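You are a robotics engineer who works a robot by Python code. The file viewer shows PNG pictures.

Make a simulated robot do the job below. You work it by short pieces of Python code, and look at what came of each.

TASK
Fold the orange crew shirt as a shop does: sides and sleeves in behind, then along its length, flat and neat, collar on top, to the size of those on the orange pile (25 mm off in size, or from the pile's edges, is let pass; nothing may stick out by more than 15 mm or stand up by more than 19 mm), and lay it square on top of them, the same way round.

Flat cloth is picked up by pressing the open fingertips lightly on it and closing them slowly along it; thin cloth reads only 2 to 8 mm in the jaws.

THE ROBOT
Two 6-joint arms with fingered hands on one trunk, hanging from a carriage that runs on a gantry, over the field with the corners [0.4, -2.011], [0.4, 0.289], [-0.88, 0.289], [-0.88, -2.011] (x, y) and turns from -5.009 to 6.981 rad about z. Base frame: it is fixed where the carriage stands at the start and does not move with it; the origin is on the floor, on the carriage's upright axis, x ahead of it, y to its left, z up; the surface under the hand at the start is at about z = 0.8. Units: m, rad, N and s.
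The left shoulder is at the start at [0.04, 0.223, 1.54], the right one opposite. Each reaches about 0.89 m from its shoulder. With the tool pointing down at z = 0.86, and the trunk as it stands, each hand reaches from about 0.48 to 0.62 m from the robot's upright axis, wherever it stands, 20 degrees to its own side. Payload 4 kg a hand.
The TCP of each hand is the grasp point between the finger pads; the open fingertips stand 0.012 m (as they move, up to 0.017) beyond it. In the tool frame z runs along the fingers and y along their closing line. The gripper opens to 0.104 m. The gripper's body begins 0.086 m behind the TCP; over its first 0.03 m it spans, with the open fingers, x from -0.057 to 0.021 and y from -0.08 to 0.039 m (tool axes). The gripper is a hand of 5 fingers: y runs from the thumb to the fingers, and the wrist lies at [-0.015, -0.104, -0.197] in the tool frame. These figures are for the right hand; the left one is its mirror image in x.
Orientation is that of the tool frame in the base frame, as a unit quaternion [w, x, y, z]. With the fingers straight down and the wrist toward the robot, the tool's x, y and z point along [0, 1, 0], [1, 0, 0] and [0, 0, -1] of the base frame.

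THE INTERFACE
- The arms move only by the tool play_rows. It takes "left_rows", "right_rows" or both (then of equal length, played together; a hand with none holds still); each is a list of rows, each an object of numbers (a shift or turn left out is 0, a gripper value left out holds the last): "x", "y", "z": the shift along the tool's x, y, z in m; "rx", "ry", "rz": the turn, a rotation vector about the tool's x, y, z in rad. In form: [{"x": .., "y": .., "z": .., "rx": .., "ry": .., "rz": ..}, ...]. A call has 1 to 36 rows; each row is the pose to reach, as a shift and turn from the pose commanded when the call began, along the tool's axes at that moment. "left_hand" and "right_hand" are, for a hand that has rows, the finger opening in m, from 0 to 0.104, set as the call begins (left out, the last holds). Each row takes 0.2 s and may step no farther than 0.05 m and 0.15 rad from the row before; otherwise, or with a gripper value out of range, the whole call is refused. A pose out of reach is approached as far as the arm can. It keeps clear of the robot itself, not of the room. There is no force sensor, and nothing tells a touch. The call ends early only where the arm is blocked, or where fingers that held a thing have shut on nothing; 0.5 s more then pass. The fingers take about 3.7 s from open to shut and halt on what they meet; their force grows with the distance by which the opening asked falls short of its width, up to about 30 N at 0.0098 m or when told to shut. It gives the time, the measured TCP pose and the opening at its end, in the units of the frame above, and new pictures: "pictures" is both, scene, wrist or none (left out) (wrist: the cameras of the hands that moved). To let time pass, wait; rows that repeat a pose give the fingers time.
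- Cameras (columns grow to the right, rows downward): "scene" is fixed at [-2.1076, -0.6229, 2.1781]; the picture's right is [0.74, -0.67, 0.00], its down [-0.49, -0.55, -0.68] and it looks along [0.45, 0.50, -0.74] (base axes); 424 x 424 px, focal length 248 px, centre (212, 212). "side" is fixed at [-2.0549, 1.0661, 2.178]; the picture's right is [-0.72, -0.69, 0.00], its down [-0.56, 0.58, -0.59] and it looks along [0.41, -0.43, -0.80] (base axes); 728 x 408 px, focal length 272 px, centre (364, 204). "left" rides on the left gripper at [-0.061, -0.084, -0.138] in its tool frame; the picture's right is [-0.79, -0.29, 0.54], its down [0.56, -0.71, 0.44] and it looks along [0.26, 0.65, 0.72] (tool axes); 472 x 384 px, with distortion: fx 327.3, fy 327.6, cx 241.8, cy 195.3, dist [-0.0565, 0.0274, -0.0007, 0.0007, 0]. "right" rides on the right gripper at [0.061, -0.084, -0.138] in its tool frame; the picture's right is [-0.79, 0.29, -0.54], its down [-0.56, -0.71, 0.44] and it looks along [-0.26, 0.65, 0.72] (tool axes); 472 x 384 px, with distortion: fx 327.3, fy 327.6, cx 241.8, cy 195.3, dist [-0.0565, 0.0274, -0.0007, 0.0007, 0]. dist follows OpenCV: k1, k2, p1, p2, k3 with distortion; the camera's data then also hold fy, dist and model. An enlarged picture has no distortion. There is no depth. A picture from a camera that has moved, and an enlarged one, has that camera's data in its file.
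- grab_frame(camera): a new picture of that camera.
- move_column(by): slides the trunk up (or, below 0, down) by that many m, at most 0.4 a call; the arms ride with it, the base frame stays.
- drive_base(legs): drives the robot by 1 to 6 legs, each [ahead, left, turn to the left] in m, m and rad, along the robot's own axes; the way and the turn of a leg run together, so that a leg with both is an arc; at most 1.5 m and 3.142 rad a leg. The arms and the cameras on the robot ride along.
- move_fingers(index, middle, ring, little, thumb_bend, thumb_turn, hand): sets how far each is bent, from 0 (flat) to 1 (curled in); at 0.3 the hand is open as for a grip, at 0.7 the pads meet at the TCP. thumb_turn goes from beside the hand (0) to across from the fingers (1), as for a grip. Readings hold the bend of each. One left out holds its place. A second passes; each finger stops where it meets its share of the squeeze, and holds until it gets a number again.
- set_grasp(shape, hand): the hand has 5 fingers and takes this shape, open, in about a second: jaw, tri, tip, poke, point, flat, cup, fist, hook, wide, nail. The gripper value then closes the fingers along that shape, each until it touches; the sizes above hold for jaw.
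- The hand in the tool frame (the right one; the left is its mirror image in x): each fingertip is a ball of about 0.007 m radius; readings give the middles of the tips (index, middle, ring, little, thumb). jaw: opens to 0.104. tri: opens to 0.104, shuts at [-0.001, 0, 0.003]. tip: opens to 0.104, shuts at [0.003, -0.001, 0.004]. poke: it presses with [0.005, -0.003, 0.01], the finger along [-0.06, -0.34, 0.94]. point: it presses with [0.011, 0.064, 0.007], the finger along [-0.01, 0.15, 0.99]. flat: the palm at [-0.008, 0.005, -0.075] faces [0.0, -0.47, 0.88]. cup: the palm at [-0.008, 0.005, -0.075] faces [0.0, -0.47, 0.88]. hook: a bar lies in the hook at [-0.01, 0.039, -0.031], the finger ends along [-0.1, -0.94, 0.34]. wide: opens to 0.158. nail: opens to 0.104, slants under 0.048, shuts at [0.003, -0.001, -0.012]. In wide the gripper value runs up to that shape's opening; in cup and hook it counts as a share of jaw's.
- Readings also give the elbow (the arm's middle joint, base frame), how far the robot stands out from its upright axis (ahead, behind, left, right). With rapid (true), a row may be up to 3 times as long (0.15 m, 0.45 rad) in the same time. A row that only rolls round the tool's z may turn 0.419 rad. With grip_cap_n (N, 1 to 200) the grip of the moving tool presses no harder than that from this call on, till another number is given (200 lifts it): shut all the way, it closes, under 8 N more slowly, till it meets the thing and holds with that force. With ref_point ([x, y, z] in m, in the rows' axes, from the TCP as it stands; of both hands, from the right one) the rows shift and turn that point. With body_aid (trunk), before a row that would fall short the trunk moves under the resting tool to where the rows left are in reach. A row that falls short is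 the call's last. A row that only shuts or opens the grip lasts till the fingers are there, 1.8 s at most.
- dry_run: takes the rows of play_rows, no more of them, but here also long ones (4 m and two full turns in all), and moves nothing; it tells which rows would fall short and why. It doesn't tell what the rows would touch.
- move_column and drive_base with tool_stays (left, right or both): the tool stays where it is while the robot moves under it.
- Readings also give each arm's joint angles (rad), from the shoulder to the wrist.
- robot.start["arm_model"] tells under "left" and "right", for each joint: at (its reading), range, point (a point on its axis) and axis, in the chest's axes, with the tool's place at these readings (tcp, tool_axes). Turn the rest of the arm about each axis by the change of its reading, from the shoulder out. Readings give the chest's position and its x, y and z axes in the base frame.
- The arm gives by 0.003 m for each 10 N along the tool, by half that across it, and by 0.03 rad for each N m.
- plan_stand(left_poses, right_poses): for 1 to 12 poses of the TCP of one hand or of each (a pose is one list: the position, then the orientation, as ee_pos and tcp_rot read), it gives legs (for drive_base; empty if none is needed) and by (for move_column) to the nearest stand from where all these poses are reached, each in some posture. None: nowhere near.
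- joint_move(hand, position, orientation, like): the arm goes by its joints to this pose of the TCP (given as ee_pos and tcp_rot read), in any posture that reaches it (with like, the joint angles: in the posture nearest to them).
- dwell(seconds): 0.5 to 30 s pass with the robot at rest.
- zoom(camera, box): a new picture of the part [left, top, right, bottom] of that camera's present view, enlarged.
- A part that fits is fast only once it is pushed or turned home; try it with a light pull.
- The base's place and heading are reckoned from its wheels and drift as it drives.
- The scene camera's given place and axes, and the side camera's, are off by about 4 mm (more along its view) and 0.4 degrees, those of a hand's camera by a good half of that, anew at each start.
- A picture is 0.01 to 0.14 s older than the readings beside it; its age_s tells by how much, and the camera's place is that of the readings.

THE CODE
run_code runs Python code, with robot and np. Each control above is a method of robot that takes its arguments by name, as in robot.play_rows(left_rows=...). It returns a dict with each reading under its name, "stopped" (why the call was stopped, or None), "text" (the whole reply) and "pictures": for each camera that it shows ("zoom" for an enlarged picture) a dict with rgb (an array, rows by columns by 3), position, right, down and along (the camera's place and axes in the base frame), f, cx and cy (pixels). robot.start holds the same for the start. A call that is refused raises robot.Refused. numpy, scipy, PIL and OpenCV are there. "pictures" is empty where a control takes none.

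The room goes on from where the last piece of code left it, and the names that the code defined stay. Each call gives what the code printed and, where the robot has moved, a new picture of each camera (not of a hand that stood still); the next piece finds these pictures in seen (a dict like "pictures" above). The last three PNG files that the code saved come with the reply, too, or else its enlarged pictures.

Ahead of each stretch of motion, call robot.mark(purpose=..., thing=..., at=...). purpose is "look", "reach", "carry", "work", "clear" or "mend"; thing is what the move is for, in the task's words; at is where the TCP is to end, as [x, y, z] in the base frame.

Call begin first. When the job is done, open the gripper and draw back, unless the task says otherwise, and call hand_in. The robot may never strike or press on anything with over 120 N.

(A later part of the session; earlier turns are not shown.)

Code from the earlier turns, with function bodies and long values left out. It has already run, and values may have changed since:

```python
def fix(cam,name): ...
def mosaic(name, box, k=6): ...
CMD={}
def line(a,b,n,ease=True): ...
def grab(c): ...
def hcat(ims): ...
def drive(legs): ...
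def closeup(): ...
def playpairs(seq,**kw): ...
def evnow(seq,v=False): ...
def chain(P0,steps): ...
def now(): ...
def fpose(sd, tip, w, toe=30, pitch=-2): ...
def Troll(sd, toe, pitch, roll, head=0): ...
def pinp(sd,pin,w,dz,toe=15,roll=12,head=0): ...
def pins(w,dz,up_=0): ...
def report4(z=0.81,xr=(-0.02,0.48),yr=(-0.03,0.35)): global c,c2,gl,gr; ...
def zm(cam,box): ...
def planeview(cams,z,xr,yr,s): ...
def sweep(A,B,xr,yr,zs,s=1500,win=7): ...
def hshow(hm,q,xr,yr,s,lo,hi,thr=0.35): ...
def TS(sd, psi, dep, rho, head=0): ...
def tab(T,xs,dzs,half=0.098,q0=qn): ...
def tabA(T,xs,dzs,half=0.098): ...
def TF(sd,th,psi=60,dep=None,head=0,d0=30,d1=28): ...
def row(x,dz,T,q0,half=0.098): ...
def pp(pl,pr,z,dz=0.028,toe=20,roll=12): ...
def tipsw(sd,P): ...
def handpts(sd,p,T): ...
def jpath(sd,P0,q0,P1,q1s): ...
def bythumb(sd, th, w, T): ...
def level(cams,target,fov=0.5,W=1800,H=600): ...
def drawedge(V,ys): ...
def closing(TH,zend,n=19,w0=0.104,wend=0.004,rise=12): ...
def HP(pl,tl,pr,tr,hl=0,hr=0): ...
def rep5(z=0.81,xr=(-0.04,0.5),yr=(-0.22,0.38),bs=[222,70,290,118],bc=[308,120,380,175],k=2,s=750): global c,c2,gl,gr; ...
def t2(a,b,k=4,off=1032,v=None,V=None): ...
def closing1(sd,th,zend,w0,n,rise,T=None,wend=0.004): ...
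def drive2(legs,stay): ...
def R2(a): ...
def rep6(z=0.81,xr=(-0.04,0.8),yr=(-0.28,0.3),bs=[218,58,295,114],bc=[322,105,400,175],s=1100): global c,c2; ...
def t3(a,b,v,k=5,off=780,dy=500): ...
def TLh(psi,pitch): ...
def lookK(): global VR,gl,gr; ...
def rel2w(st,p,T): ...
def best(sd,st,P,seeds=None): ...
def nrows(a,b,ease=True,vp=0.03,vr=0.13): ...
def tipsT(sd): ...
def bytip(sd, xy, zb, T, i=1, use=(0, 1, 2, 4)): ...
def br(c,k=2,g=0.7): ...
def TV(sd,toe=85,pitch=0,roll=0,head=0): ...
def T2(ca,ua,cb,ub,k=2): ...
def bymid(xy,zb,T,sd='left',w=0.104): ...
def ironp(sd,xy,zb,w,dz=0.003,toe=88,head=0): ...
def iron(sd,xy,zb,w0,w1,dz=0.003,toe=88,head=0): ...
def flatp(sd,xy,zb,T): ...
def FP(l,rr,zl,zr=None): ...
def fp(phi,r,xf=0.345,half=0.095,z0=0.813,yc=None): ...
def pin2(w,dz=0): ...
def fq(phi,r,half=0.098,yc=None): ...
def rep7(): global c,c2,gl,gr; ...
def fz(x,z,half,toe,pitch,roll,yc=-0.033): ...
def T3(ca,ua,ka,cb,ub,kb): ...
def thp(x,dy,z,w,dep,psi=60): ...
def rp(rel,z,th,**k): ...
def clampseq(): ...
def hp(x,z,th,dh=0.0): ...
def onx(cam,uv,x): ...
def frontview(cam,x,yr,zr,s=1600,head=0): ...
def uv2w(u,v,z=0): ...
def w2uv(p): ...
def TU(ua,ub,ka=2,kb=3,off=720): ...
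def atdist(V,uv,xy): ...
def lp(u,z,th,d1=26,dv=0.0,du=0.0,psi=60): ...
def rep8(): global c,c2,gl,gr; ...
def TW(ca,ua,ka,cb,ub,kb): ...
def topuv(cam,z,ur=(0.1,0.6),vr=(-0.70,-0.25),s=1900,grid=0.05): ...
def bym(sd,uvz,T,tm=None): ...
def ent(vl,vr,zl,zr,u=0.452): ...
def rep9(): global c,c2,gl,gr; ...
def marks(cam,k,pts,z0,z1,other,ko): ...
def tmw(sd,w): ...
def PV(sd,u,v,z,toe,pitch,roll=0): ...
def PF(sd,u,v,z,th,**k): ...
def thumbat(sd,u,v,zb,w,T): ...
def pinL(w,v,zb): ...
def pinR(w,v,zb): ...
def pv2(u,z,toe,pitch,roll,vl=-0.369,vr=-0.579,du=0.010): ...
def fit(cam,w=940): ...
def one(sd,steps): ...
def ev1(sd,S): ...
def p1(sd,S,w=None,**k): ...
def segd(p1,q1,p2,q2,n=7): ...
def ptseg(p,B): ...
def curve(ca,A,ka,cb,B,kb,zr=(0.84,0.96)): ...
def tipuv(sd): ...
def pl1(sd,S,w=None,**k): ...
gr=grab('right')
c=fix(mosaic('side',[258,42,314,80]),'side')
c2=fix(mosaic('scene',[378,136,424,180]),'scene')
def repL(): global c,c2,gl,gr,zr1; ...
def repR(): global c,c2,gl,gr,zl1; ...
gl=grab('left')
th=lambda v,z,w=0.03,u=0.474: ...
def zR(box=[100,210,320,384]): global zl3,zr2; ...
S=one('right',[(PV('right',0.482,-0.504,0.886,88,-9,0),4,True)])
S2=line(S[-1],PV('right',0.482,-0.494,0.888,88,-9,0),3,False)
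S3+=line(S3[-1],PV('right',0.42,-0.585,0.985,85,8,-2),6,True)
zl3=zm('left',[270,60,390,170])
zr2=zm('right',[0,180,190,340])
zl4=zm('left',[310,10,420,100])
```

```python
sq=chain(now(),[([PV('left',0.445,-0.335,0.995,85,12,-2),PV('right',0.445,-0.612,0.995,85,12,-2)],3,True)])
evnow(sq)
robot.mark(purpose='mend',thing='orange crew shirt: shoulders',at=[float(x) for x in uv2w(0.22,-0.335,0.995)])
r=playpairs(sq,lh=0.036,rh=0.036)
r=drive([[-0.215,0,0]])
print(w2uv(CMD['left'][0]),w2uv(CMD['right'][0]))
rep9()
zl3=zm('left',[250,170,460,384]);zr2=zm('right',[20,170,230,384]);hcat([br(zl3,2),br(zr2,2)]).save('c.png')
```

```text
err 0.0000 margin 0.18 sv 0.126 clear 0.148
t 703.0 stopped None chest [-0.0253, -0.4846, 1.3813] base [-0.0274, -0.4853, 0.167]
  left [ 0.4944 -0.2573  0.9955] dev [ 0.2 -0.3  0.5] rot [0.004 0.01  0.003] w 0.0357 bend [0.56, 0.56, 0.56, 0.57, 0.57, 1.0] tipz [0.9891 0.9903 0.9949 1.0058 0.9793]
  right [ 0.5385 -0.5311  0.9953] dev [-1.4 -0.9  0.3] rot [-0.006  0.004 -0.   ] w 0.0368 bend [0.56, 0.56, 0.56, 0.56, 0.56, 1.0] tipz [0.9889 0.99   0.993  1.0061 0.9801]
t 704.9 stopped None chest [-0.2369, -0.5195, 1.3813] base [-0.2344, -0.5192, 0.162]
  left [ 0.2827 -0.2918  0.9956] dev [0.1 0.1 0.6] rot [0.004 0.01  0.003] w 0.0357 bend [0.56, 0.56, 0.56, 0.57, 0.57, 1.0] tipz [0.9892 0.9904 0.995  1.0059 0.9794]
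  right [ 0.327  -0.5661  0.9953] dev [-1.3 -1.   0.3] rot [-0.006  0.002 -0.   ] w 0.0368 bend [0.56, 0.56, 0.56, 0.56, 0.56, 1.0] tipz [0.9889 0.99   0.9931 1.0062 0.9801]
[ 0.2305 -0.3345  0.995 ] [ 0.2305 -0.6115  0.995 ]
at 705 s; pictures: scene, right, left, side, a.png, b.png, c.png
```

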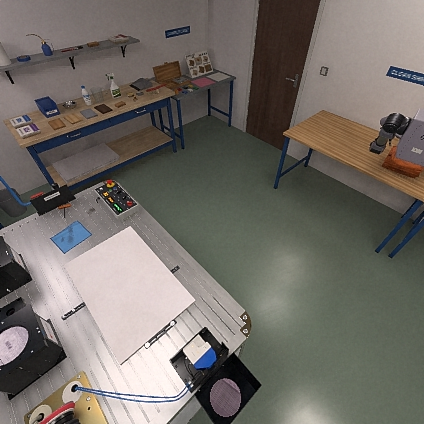

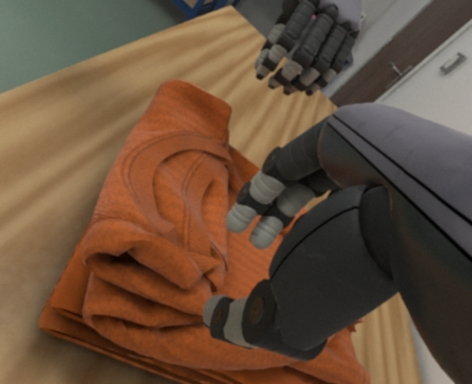

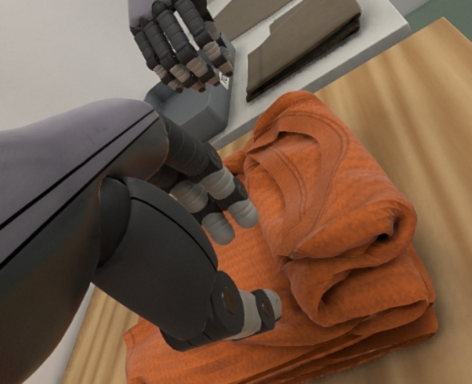

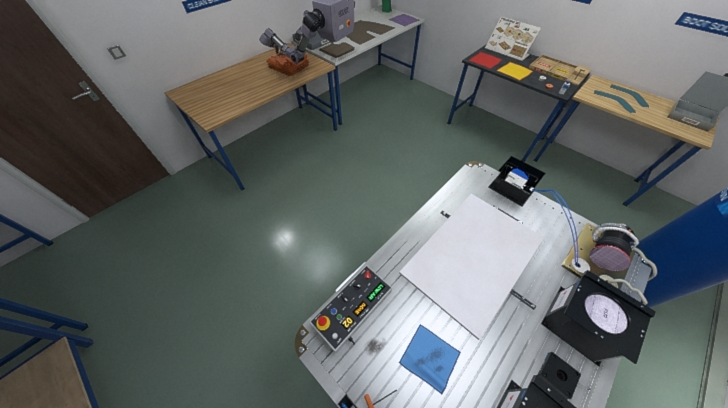

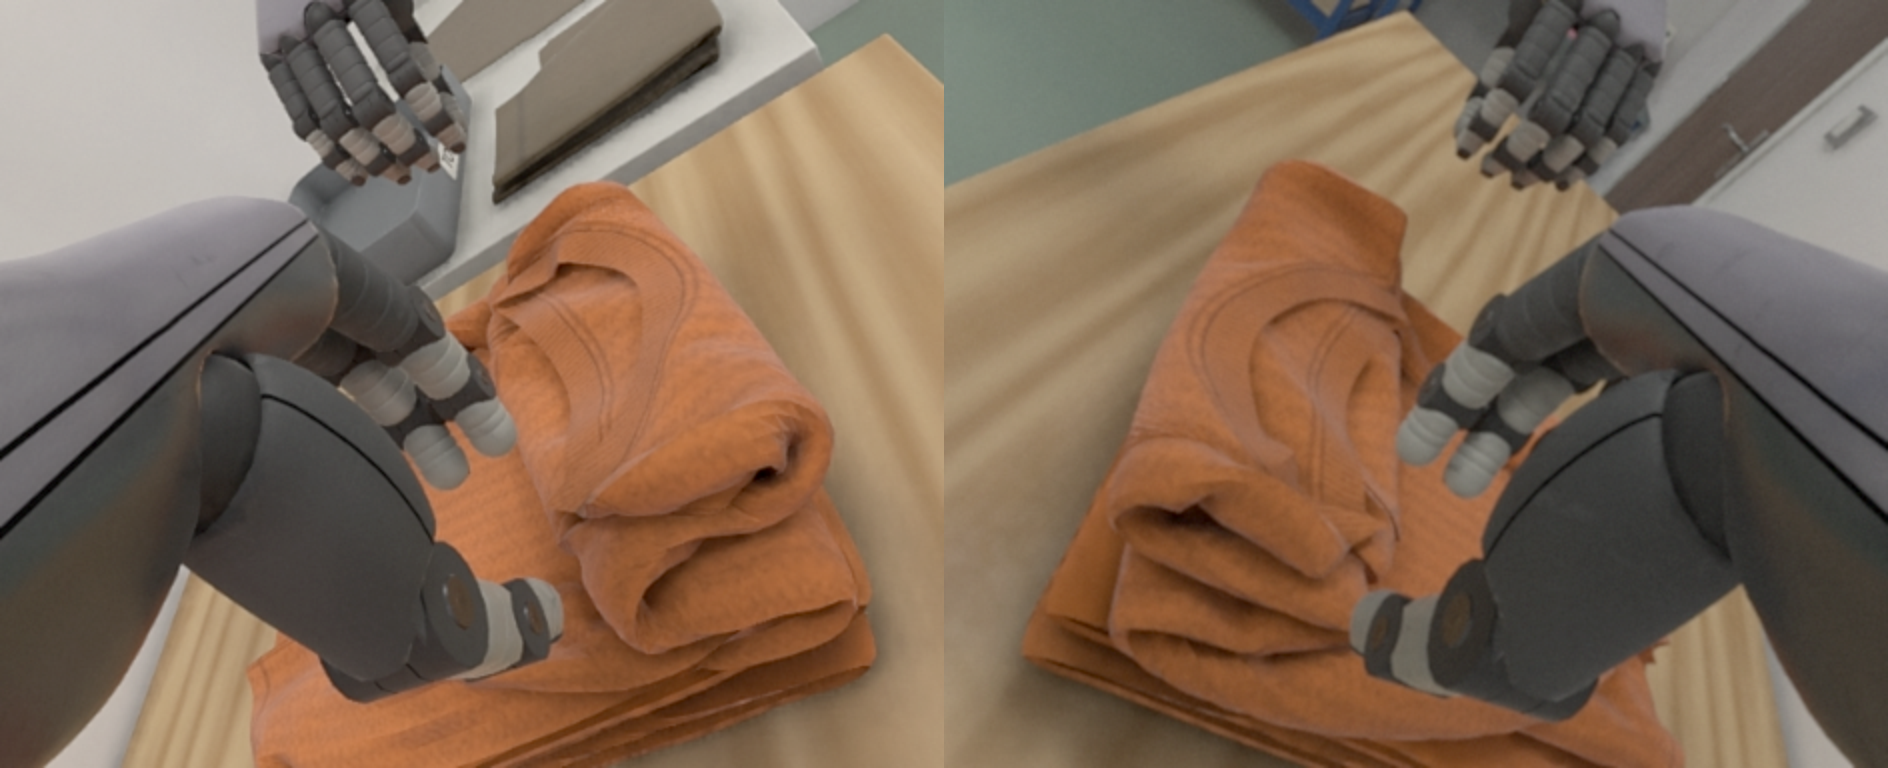

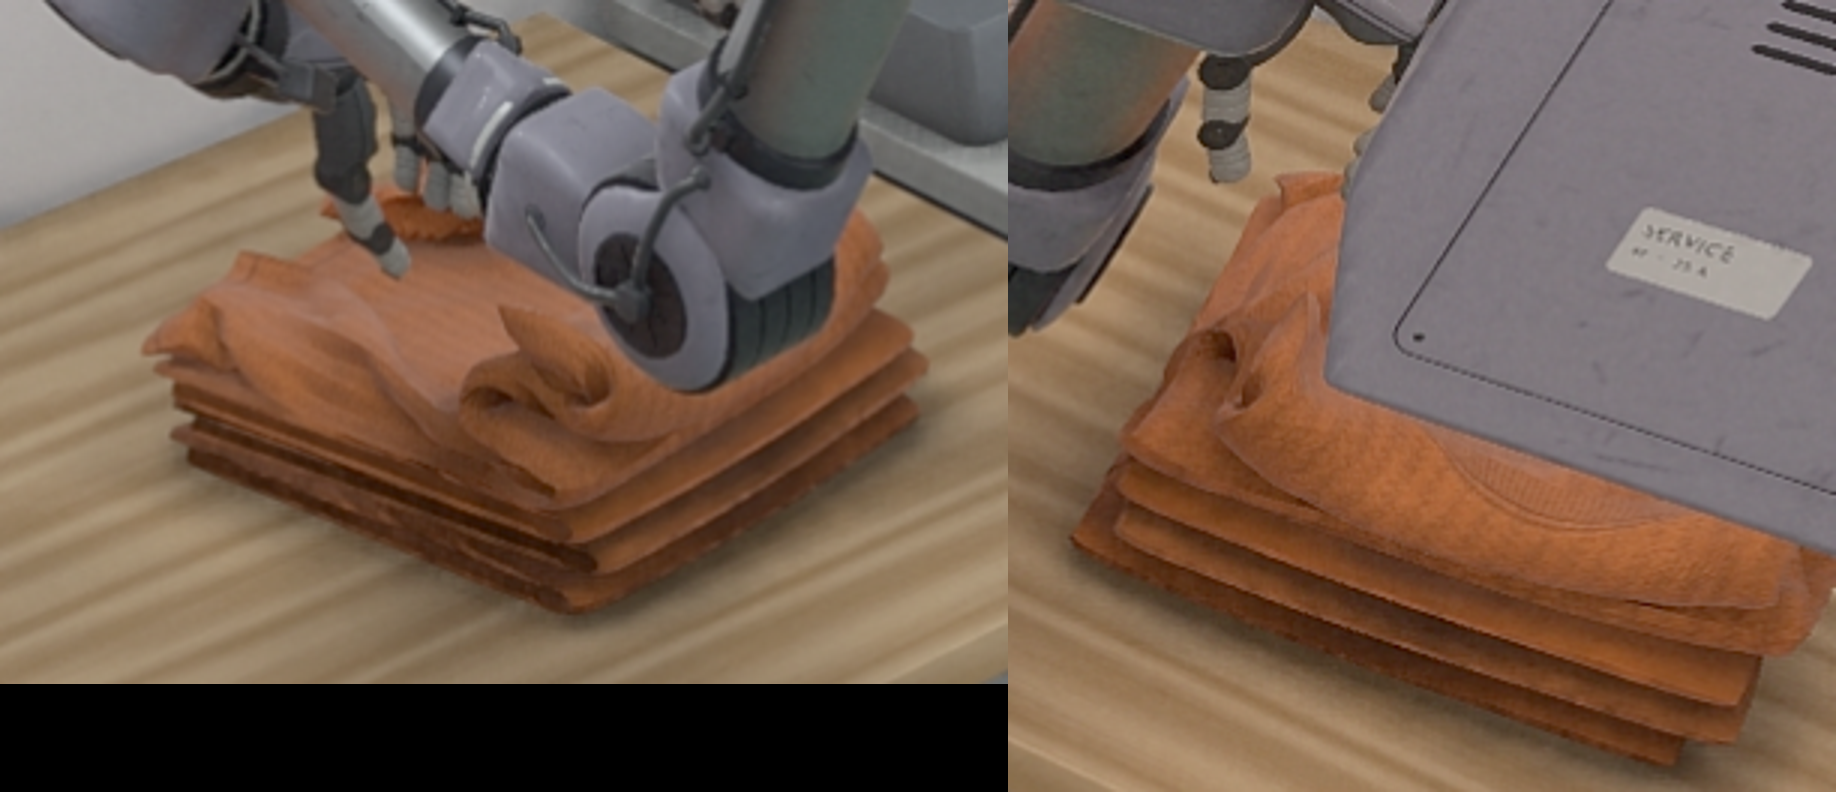

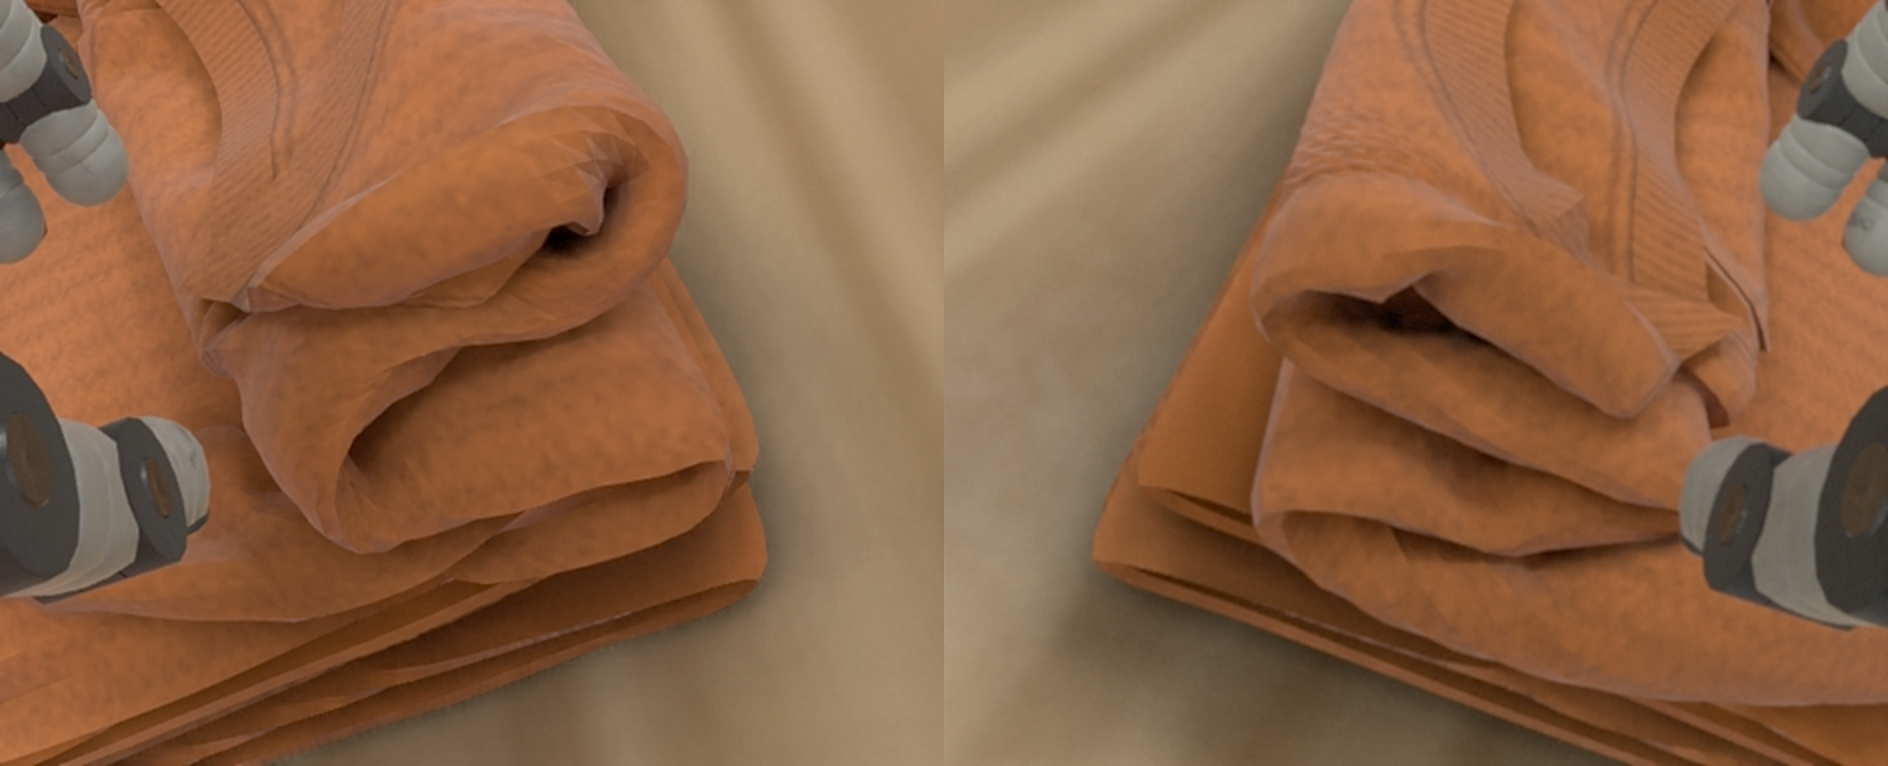

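```python
zl4=zm('left',[230,80,350,180]);zr3=zm('right',[140,70,260,170])
hcat([br(zl4,2),br(zr3,2)]).save('a.png')
print('L tip',TW(zl3,(240,303),2,gr,(461,215),2),TW(gr,(461,215),2,c,(503,307),3))
print('L ridge');curve(gr,[(461,215),(420,192),(380,170),(345,160)],2,zl3,[(240,303),(300,235),(385,182),(470,125),(560,85),(640,110)],2,zr=(0.88,0.99))
print('R ridge');curve(gl,[(508,262),(520,235),(545,205),(575,186),(605,182)],2,zr2,[(730,365),(690,295),(620,250),(540,215),(460,180),(380,180)],2,zr=(0.88,0.99))
```

```text
L tip (array([ 0.2263, -0.3646,  0.9453]), array([0.0014, 0.0014])) (array([ 0.2242, -0.3667,  0.945 ]), array([0.0007, 0.0007]))
L ridge
(461, 215) [ 0.2247 -0.3663  0.9455] 0.2
(420, 192) [ 0.1972 -0.3736  0.945 ] 1.8
(380, 170) [ 0.1726 -0.3774  0.943 ] 2.2
(345, 160) [ 0.1546 -0.3779  0.9355] 0.9
R ridge
(508, 262) [ 0.2411 -0.5726  0.925 ] 1.5
(520, 235) [ 0.2253 -0.5731  0.9345] 0.3
(545, 205) [ 0.2038 -0.576   0.939 ] 0.9
(575, 186) [ 0.1842 -0.5768  0.937 ] 0.7
(605, 182) [ 0.1697 -0.5766  0.928 ] 1.2
at 705 s; pictures: a.png
```

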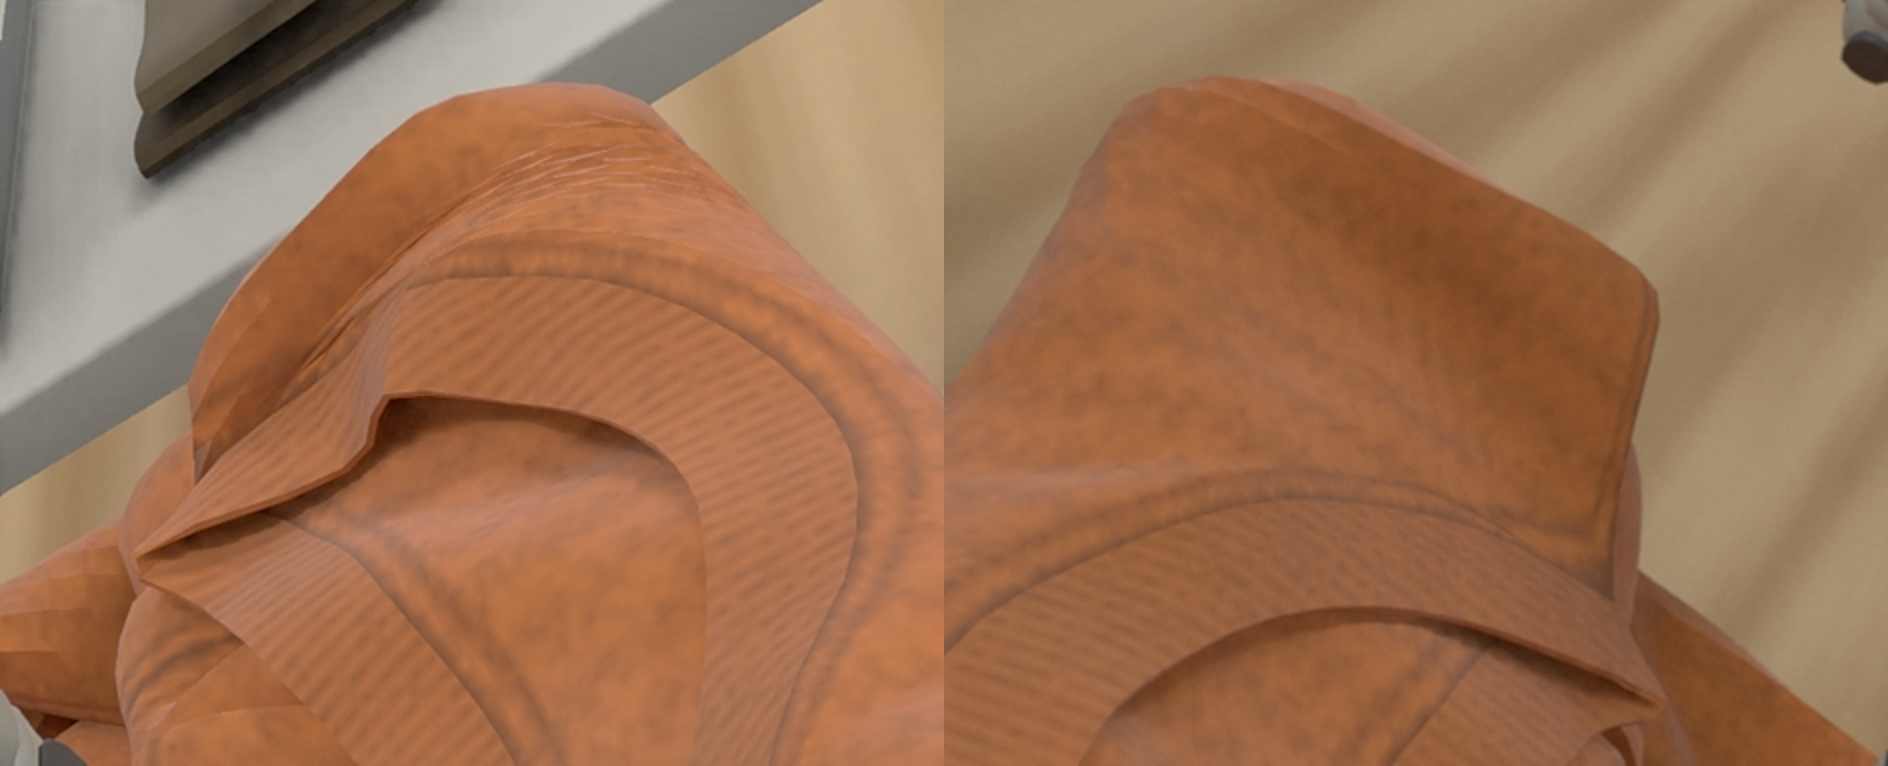

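```python
PP=[PV('left',0.207,-0.372,0.936,82,10,0),PV('right',0.216,-0.580,0.932,85,12,0)]
sq=chain(now(),[([PV('left',0.208,-0.369,0.965,82,10,0),PV('right',0.217,-0.582,0.962,85,12,0)],3,False),(PP,3,True)])
evnow(sq)
robot.mark(purpose='mend',thing='orange crew shirt: shoulders',at=[float(x) for x in PP[0][0]])
r=playpairs(sq)
print(tipuv('left'),tipuv('right'))
gl=grab('left');gr=grab('right');hcat([br(gl),br(gr)]).save('a.png')
```

```text
err 0.0000 margin 0.16 sv 0.120 clear 0.099
t 707.3 stopped None chest [-0.2372, -0.5196, 1.3814] base [-0.2349, -0.5193, 0.162]
  left [ 0.2646 -0.3326  0.9371] dev [-1.   0.1  1.1] rot [0.003 0.01  0.006] w 0.0357 bend [0.56, 0.56, 0.56, 0.57, 0.57, 1.0] tipz [0.9301 0.9307 0.9346 0.945  0.9217]
  right [ 0.3081 -0.5375  0.9329] dev [-0.7 -1.1  0.9] rot [-0.005  0.002 -0.002] w 0.0368 bend [0.56, 0.56, 0.56, 0.56, 0.56, 1.0] tipz [0.9268 0.9273 0.9298 0.9422 0.9176]
[[ 0.2012 -0.3981  0.9371]
 [ 0.2193 -0.3954  0.9377]
 [ 0.2377 -0.3923  0.9416]
 [ 0.2569 -0.3877  0.952 ]
 [ 0.203  -0.3472  0.9287]] [[ 0.2095 -0.5546  0.9338]
 [ 0.2271 -0.5567  0.9343]
 [ 0.2449 -0.559   0.9368]
 [ 0.2666 -0.5621  0.9492]
 [ 0.2132 -0.6065  0.9246]]
at 707 s; pictures: scene, right, left, side, a.png
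```

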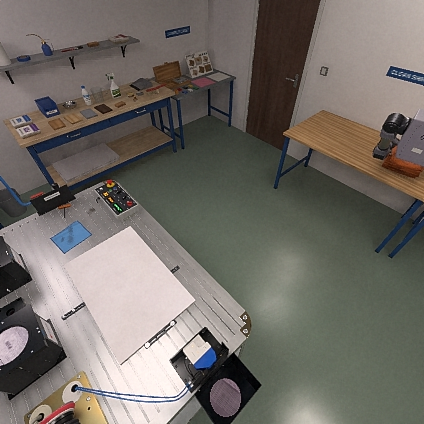

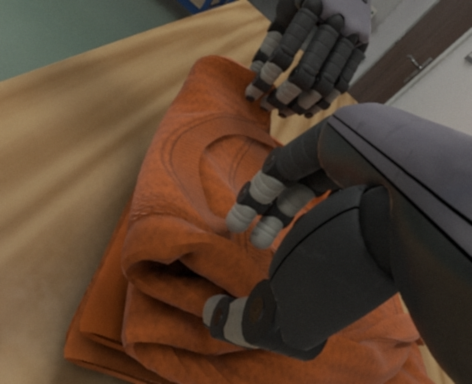

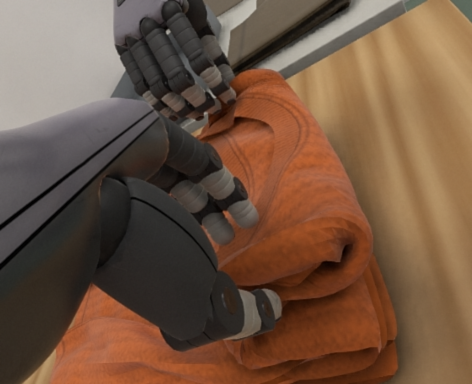

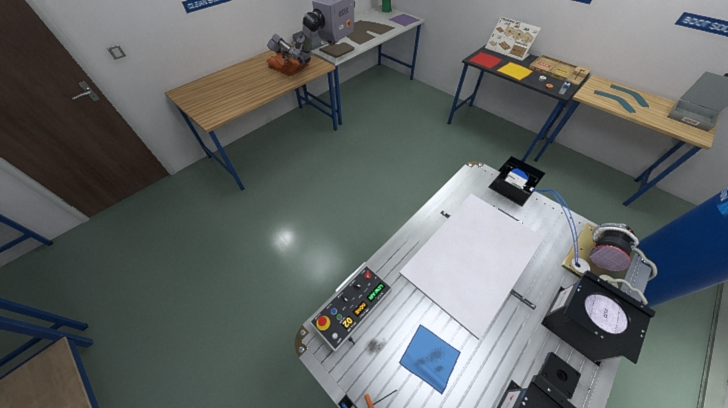

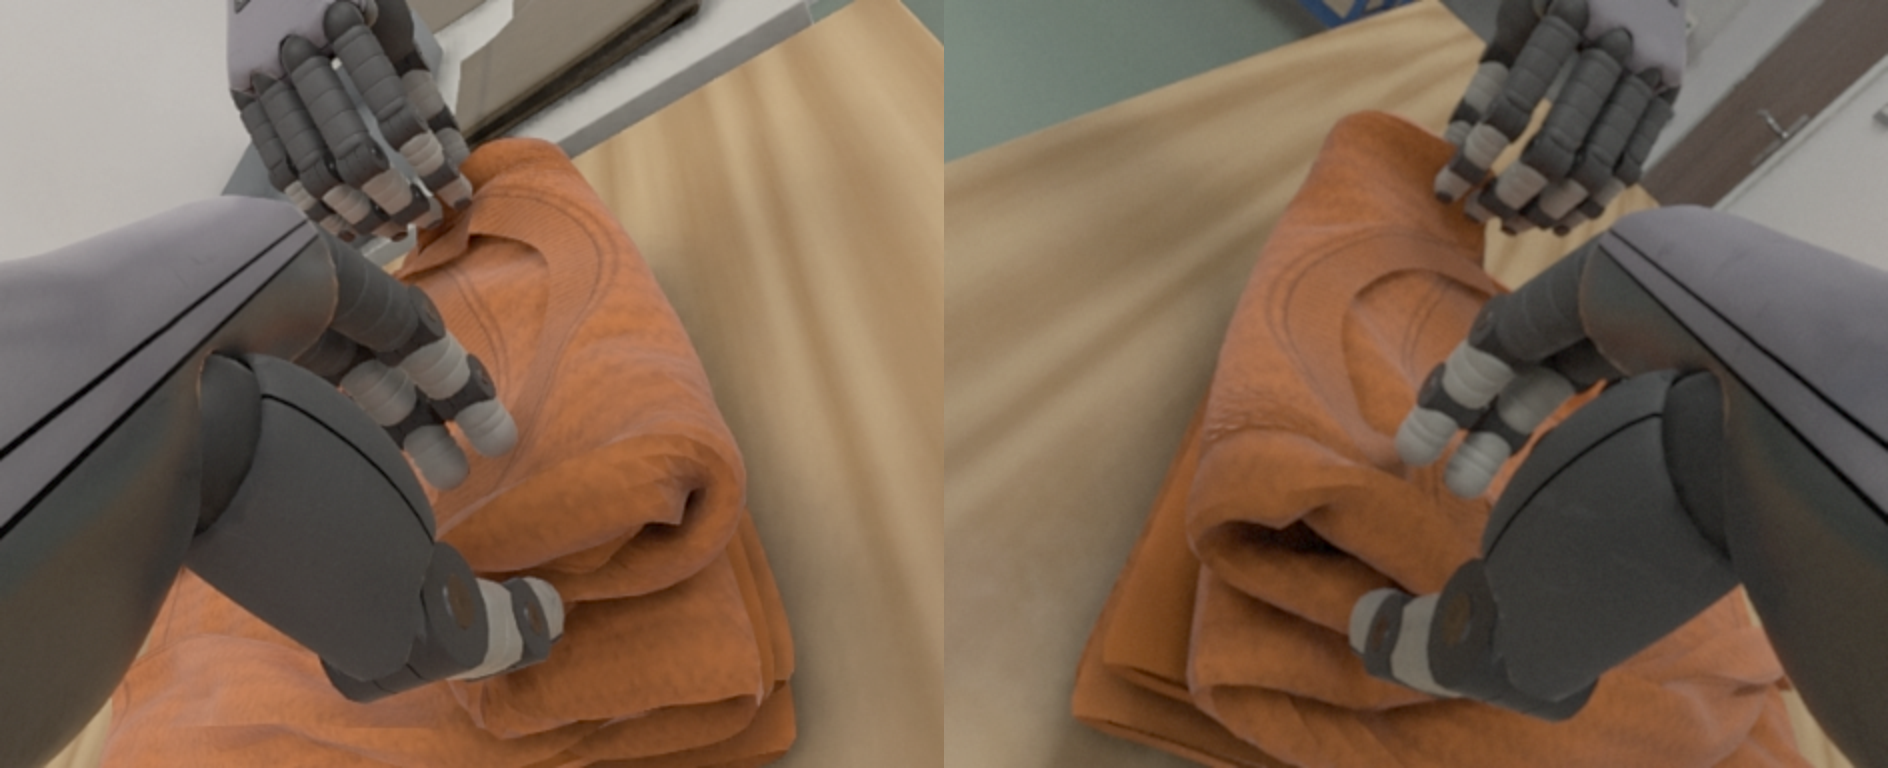

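```python
PP=[PV('left',0.207,-0.373,0.934,82,10,0),PV('right',0.216,-0.580,0.930,85,12,0)]
r=playpairs(chain(now(),[(PP,2,False)])+[tuple(PP)]*5,lh=0.0,rh=0.0)
sq=chain(now(),[([PV('left',0.203,-0.368,0.975,82,14,-10),PV('right',0.211,-0.583,0.972,84,14,-10)],5,True)])
evnow(sq)
r=playpairs(sq)
rep9()
```

```text
t 709.2 stopped None chest [-0.2372, -0.5196, 1.3814] base [-0.2349, -0.5193, 0.162]
  left [ 0.2654 -0.3333  0.9348] dev [-0.3  0.4  0.8] rot [0.003 0.01  0.006] w 0.0 bend [0.66, 0.7, 0.71, 0.71, 0.7, 1.0] tipz [0.9239 0.9224 0.9286 0.9398 0.9209]
  right [ 0.3082 -0.5374  0.9306] dev [-0.6 -1.   0.6] rot [-0.005  0.002 -0.002] w 0.0 bend [0.68, 0.7, 0.72, 0.72, 0.7, 1.0] tipz [0.9198 0.918  0.9227 0.9352 0.9175]
err 0.0000 margin 0.15 sv 0.124 clear 0.100
t 711.6 stopped None chest [-0.2372, -0.5195, 1.3814] base [-0.2349, -0.5193, 0.162]
  left [ 0.2606 -0.3295  0.9764] dev [-0.4 -0.1  1.4] rot [0.008 0.01  0.006] w 0.0 bend [0.67, 0.68, 0.71, 0.72, 0.7, 1.0] tipz [0.9649 0.9664 0.974  0.9875 0.9624]
  right [ 0.3036 -0.5409  0.9725] dev [-0.7 -0.7  0.5] rot [-0.006  0.006 -0.001] w 0.0 bend [0.7, 0.7, 0.72, 0.72, 0.7, 1.0] tipz [0.9613 0.9625 0.969  0.9846 0.9591]
at 712 s; pictures: scene, right, left, side, a.png, b.png
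```

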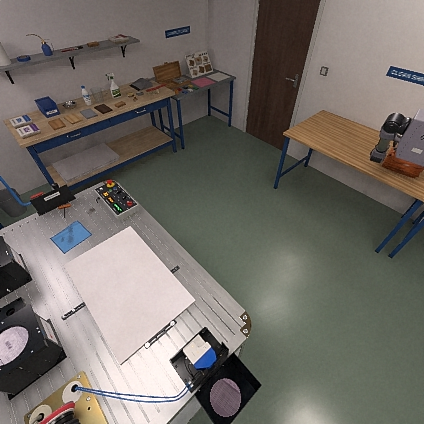

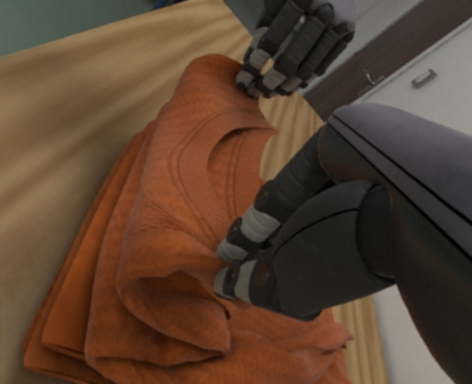

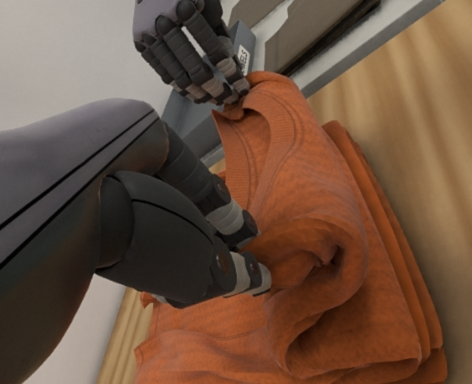

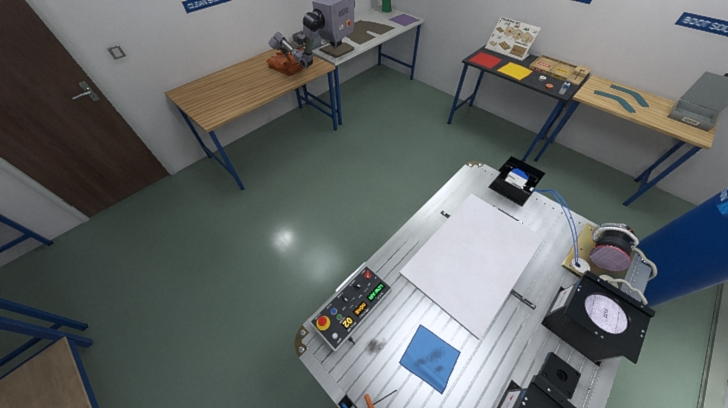

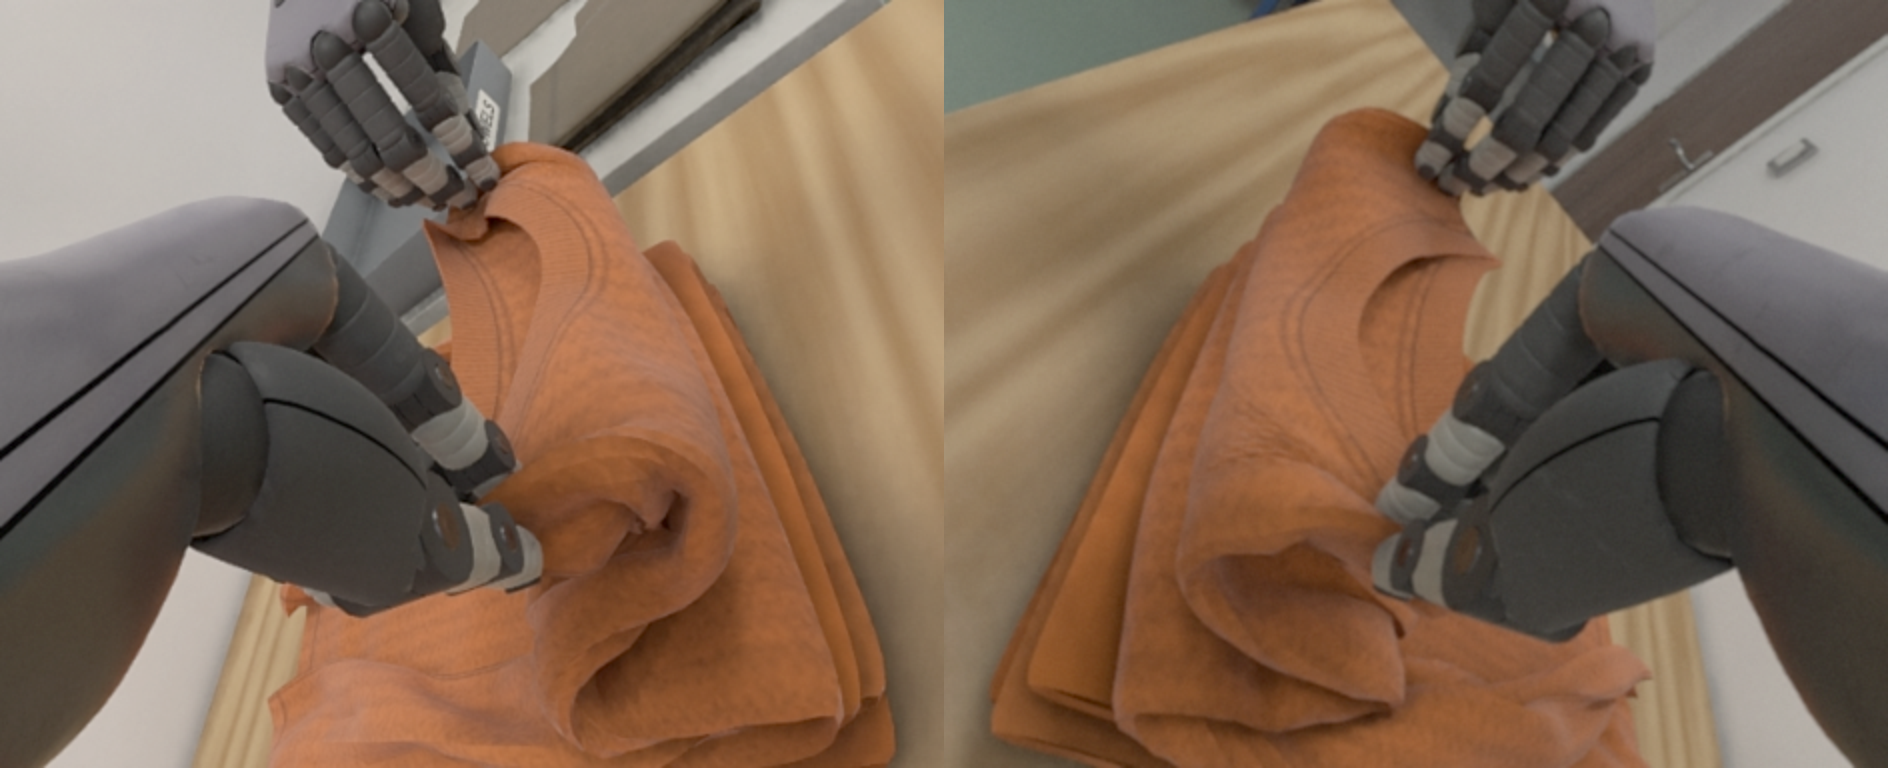

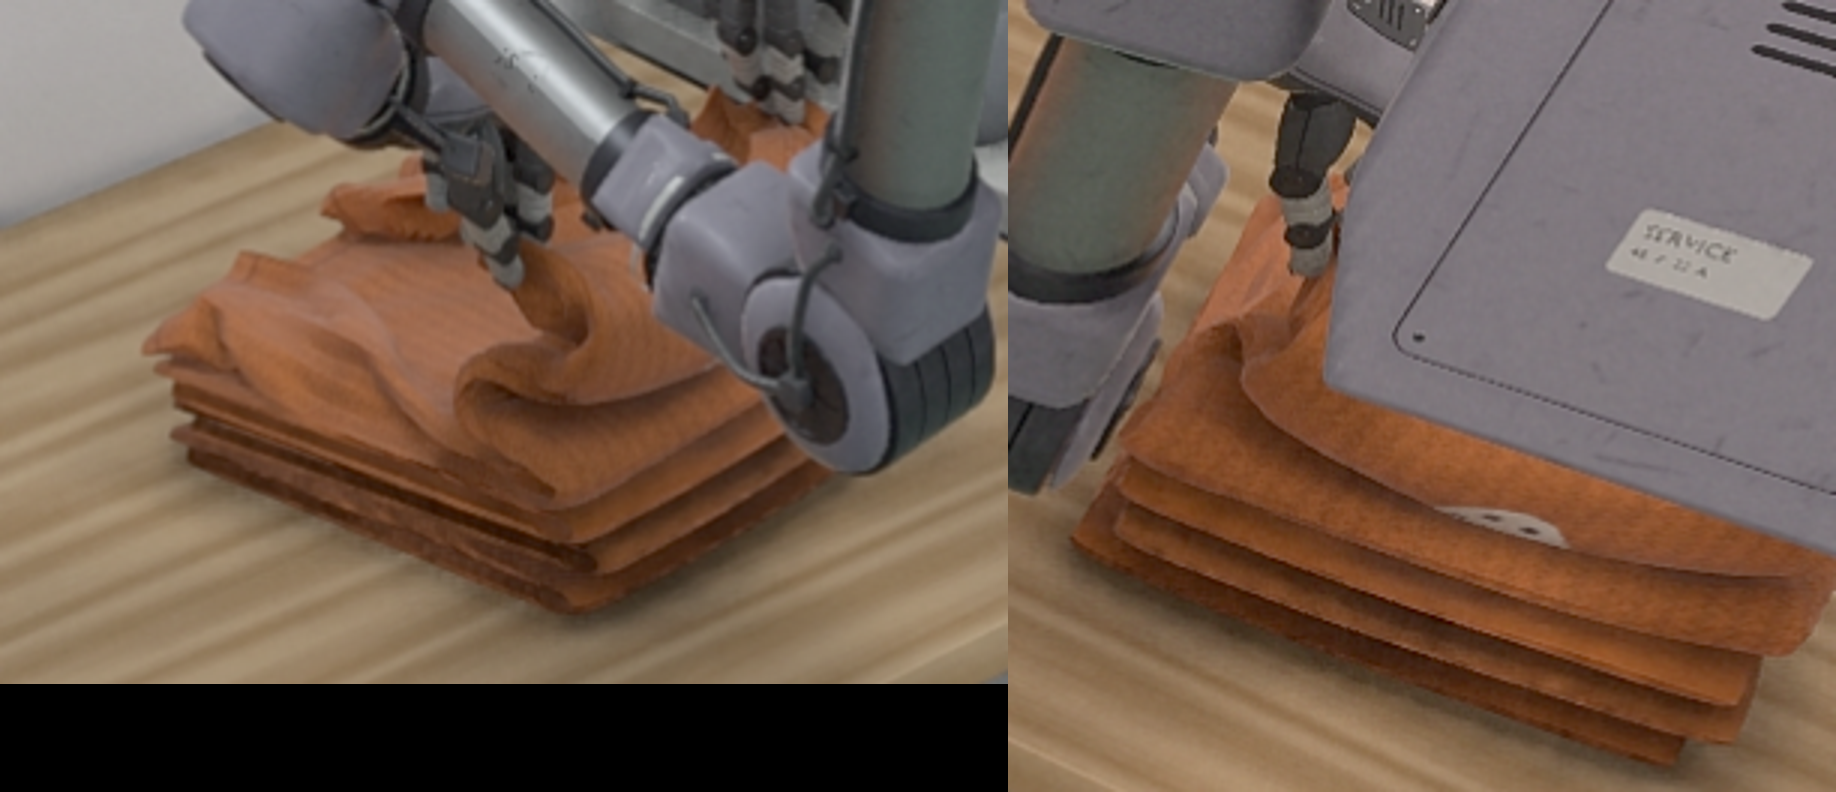

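```python
def pv3(u,z,toe,pitch,roll,vl=-0.367,vr=-0.584,du=0.008):return pv2(u,z,toe,pitch,roll,vl,vr,du)
sq=chain(now(),[(pv3(0.18,0.99,80,20,-28),4,True)])
evnow(sq)
robot.mark(purpose='mend',thing='orange crew shirt: upper half, opened back',at=[float(x) for x in uv2w(0.02,-0.367,0.97)])
r=playpairs(sq)
r=drive([[-0.15,0,0]])
print(w2uv(CMD['left'][0]),w2uv(CMD['right'][0]))
def rep10():
    global gl,gr,c,c2
    gl=grab('left');gr=grab('right');c=fix(mosaic('side',[266,44,322,82]),'side');c2=fix(mosaic('scene',[370,142,416,186]),'scene')
    hcat([br(gl),br(gr)]).save('a.png');hcat([br(c,3),br(c2,3)]).save('b.png')
rep10()
```

```text
err 0.0000 margin 0.13 sv 0.109 clear 0.110
t 713.0 stopped None chest [-0.2371, -0.5196, 1.3814] base [-0.2349, -0.5193, 0.162]
  left [ 0.238  -0.3326  0.9911] dev [-0.1 -0.3  1.1] rot [0.002 0.012 0.005] w 0.0 bend [0.67, 0.68, 0.71, 0.72, 0.7, 1.0] tipz [0.9791 0.9851 0.9961 1.0125 0.9764]
  right [ 0.2808 -0.5457  0.9908] dev [-1.  -0.7  0.8] rot [-0.002  0.003 -0.004] w 0.0 bend [0.7, 0.7, 0.72, 0.72, 0.7, 1.0] tipz [0.9787 0.9849 0.9946 1.0134 0.9781]
t 714.9 stopped None chest [-0.3834, -0.5436, 1.3814] base [-0.3823, -0.5455, 0.169]
  left [ 0.0918 -0.3565  0.9907] dev [-0.  -0.2  0.7] rot [0.003 0.01  0.003] w 0.0 bend [0.67, 0.68, 0.71, 0.72, 0.7, 1.0] tipz [0.9787 0.9847 0.9958 1.0122 0.976 ]
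  right [ 0.1354 -0.5697  0.9909] dev [-0.1 -0.7  0.9] rot [-0.003  0.002  0.   ] w 0.0 bend [0.7, 0.7, 0.72, 0.72, 0.7, 1.0] tipz [0.9788 0.985  0.9947 1.0135 0.9782]
[ 0.0317 -0.3665  0.99  ] [ 0.0397 -0.5835  0.99  ]
at 716 s; pictures: scene, right, left, side, a.png, b.png
```

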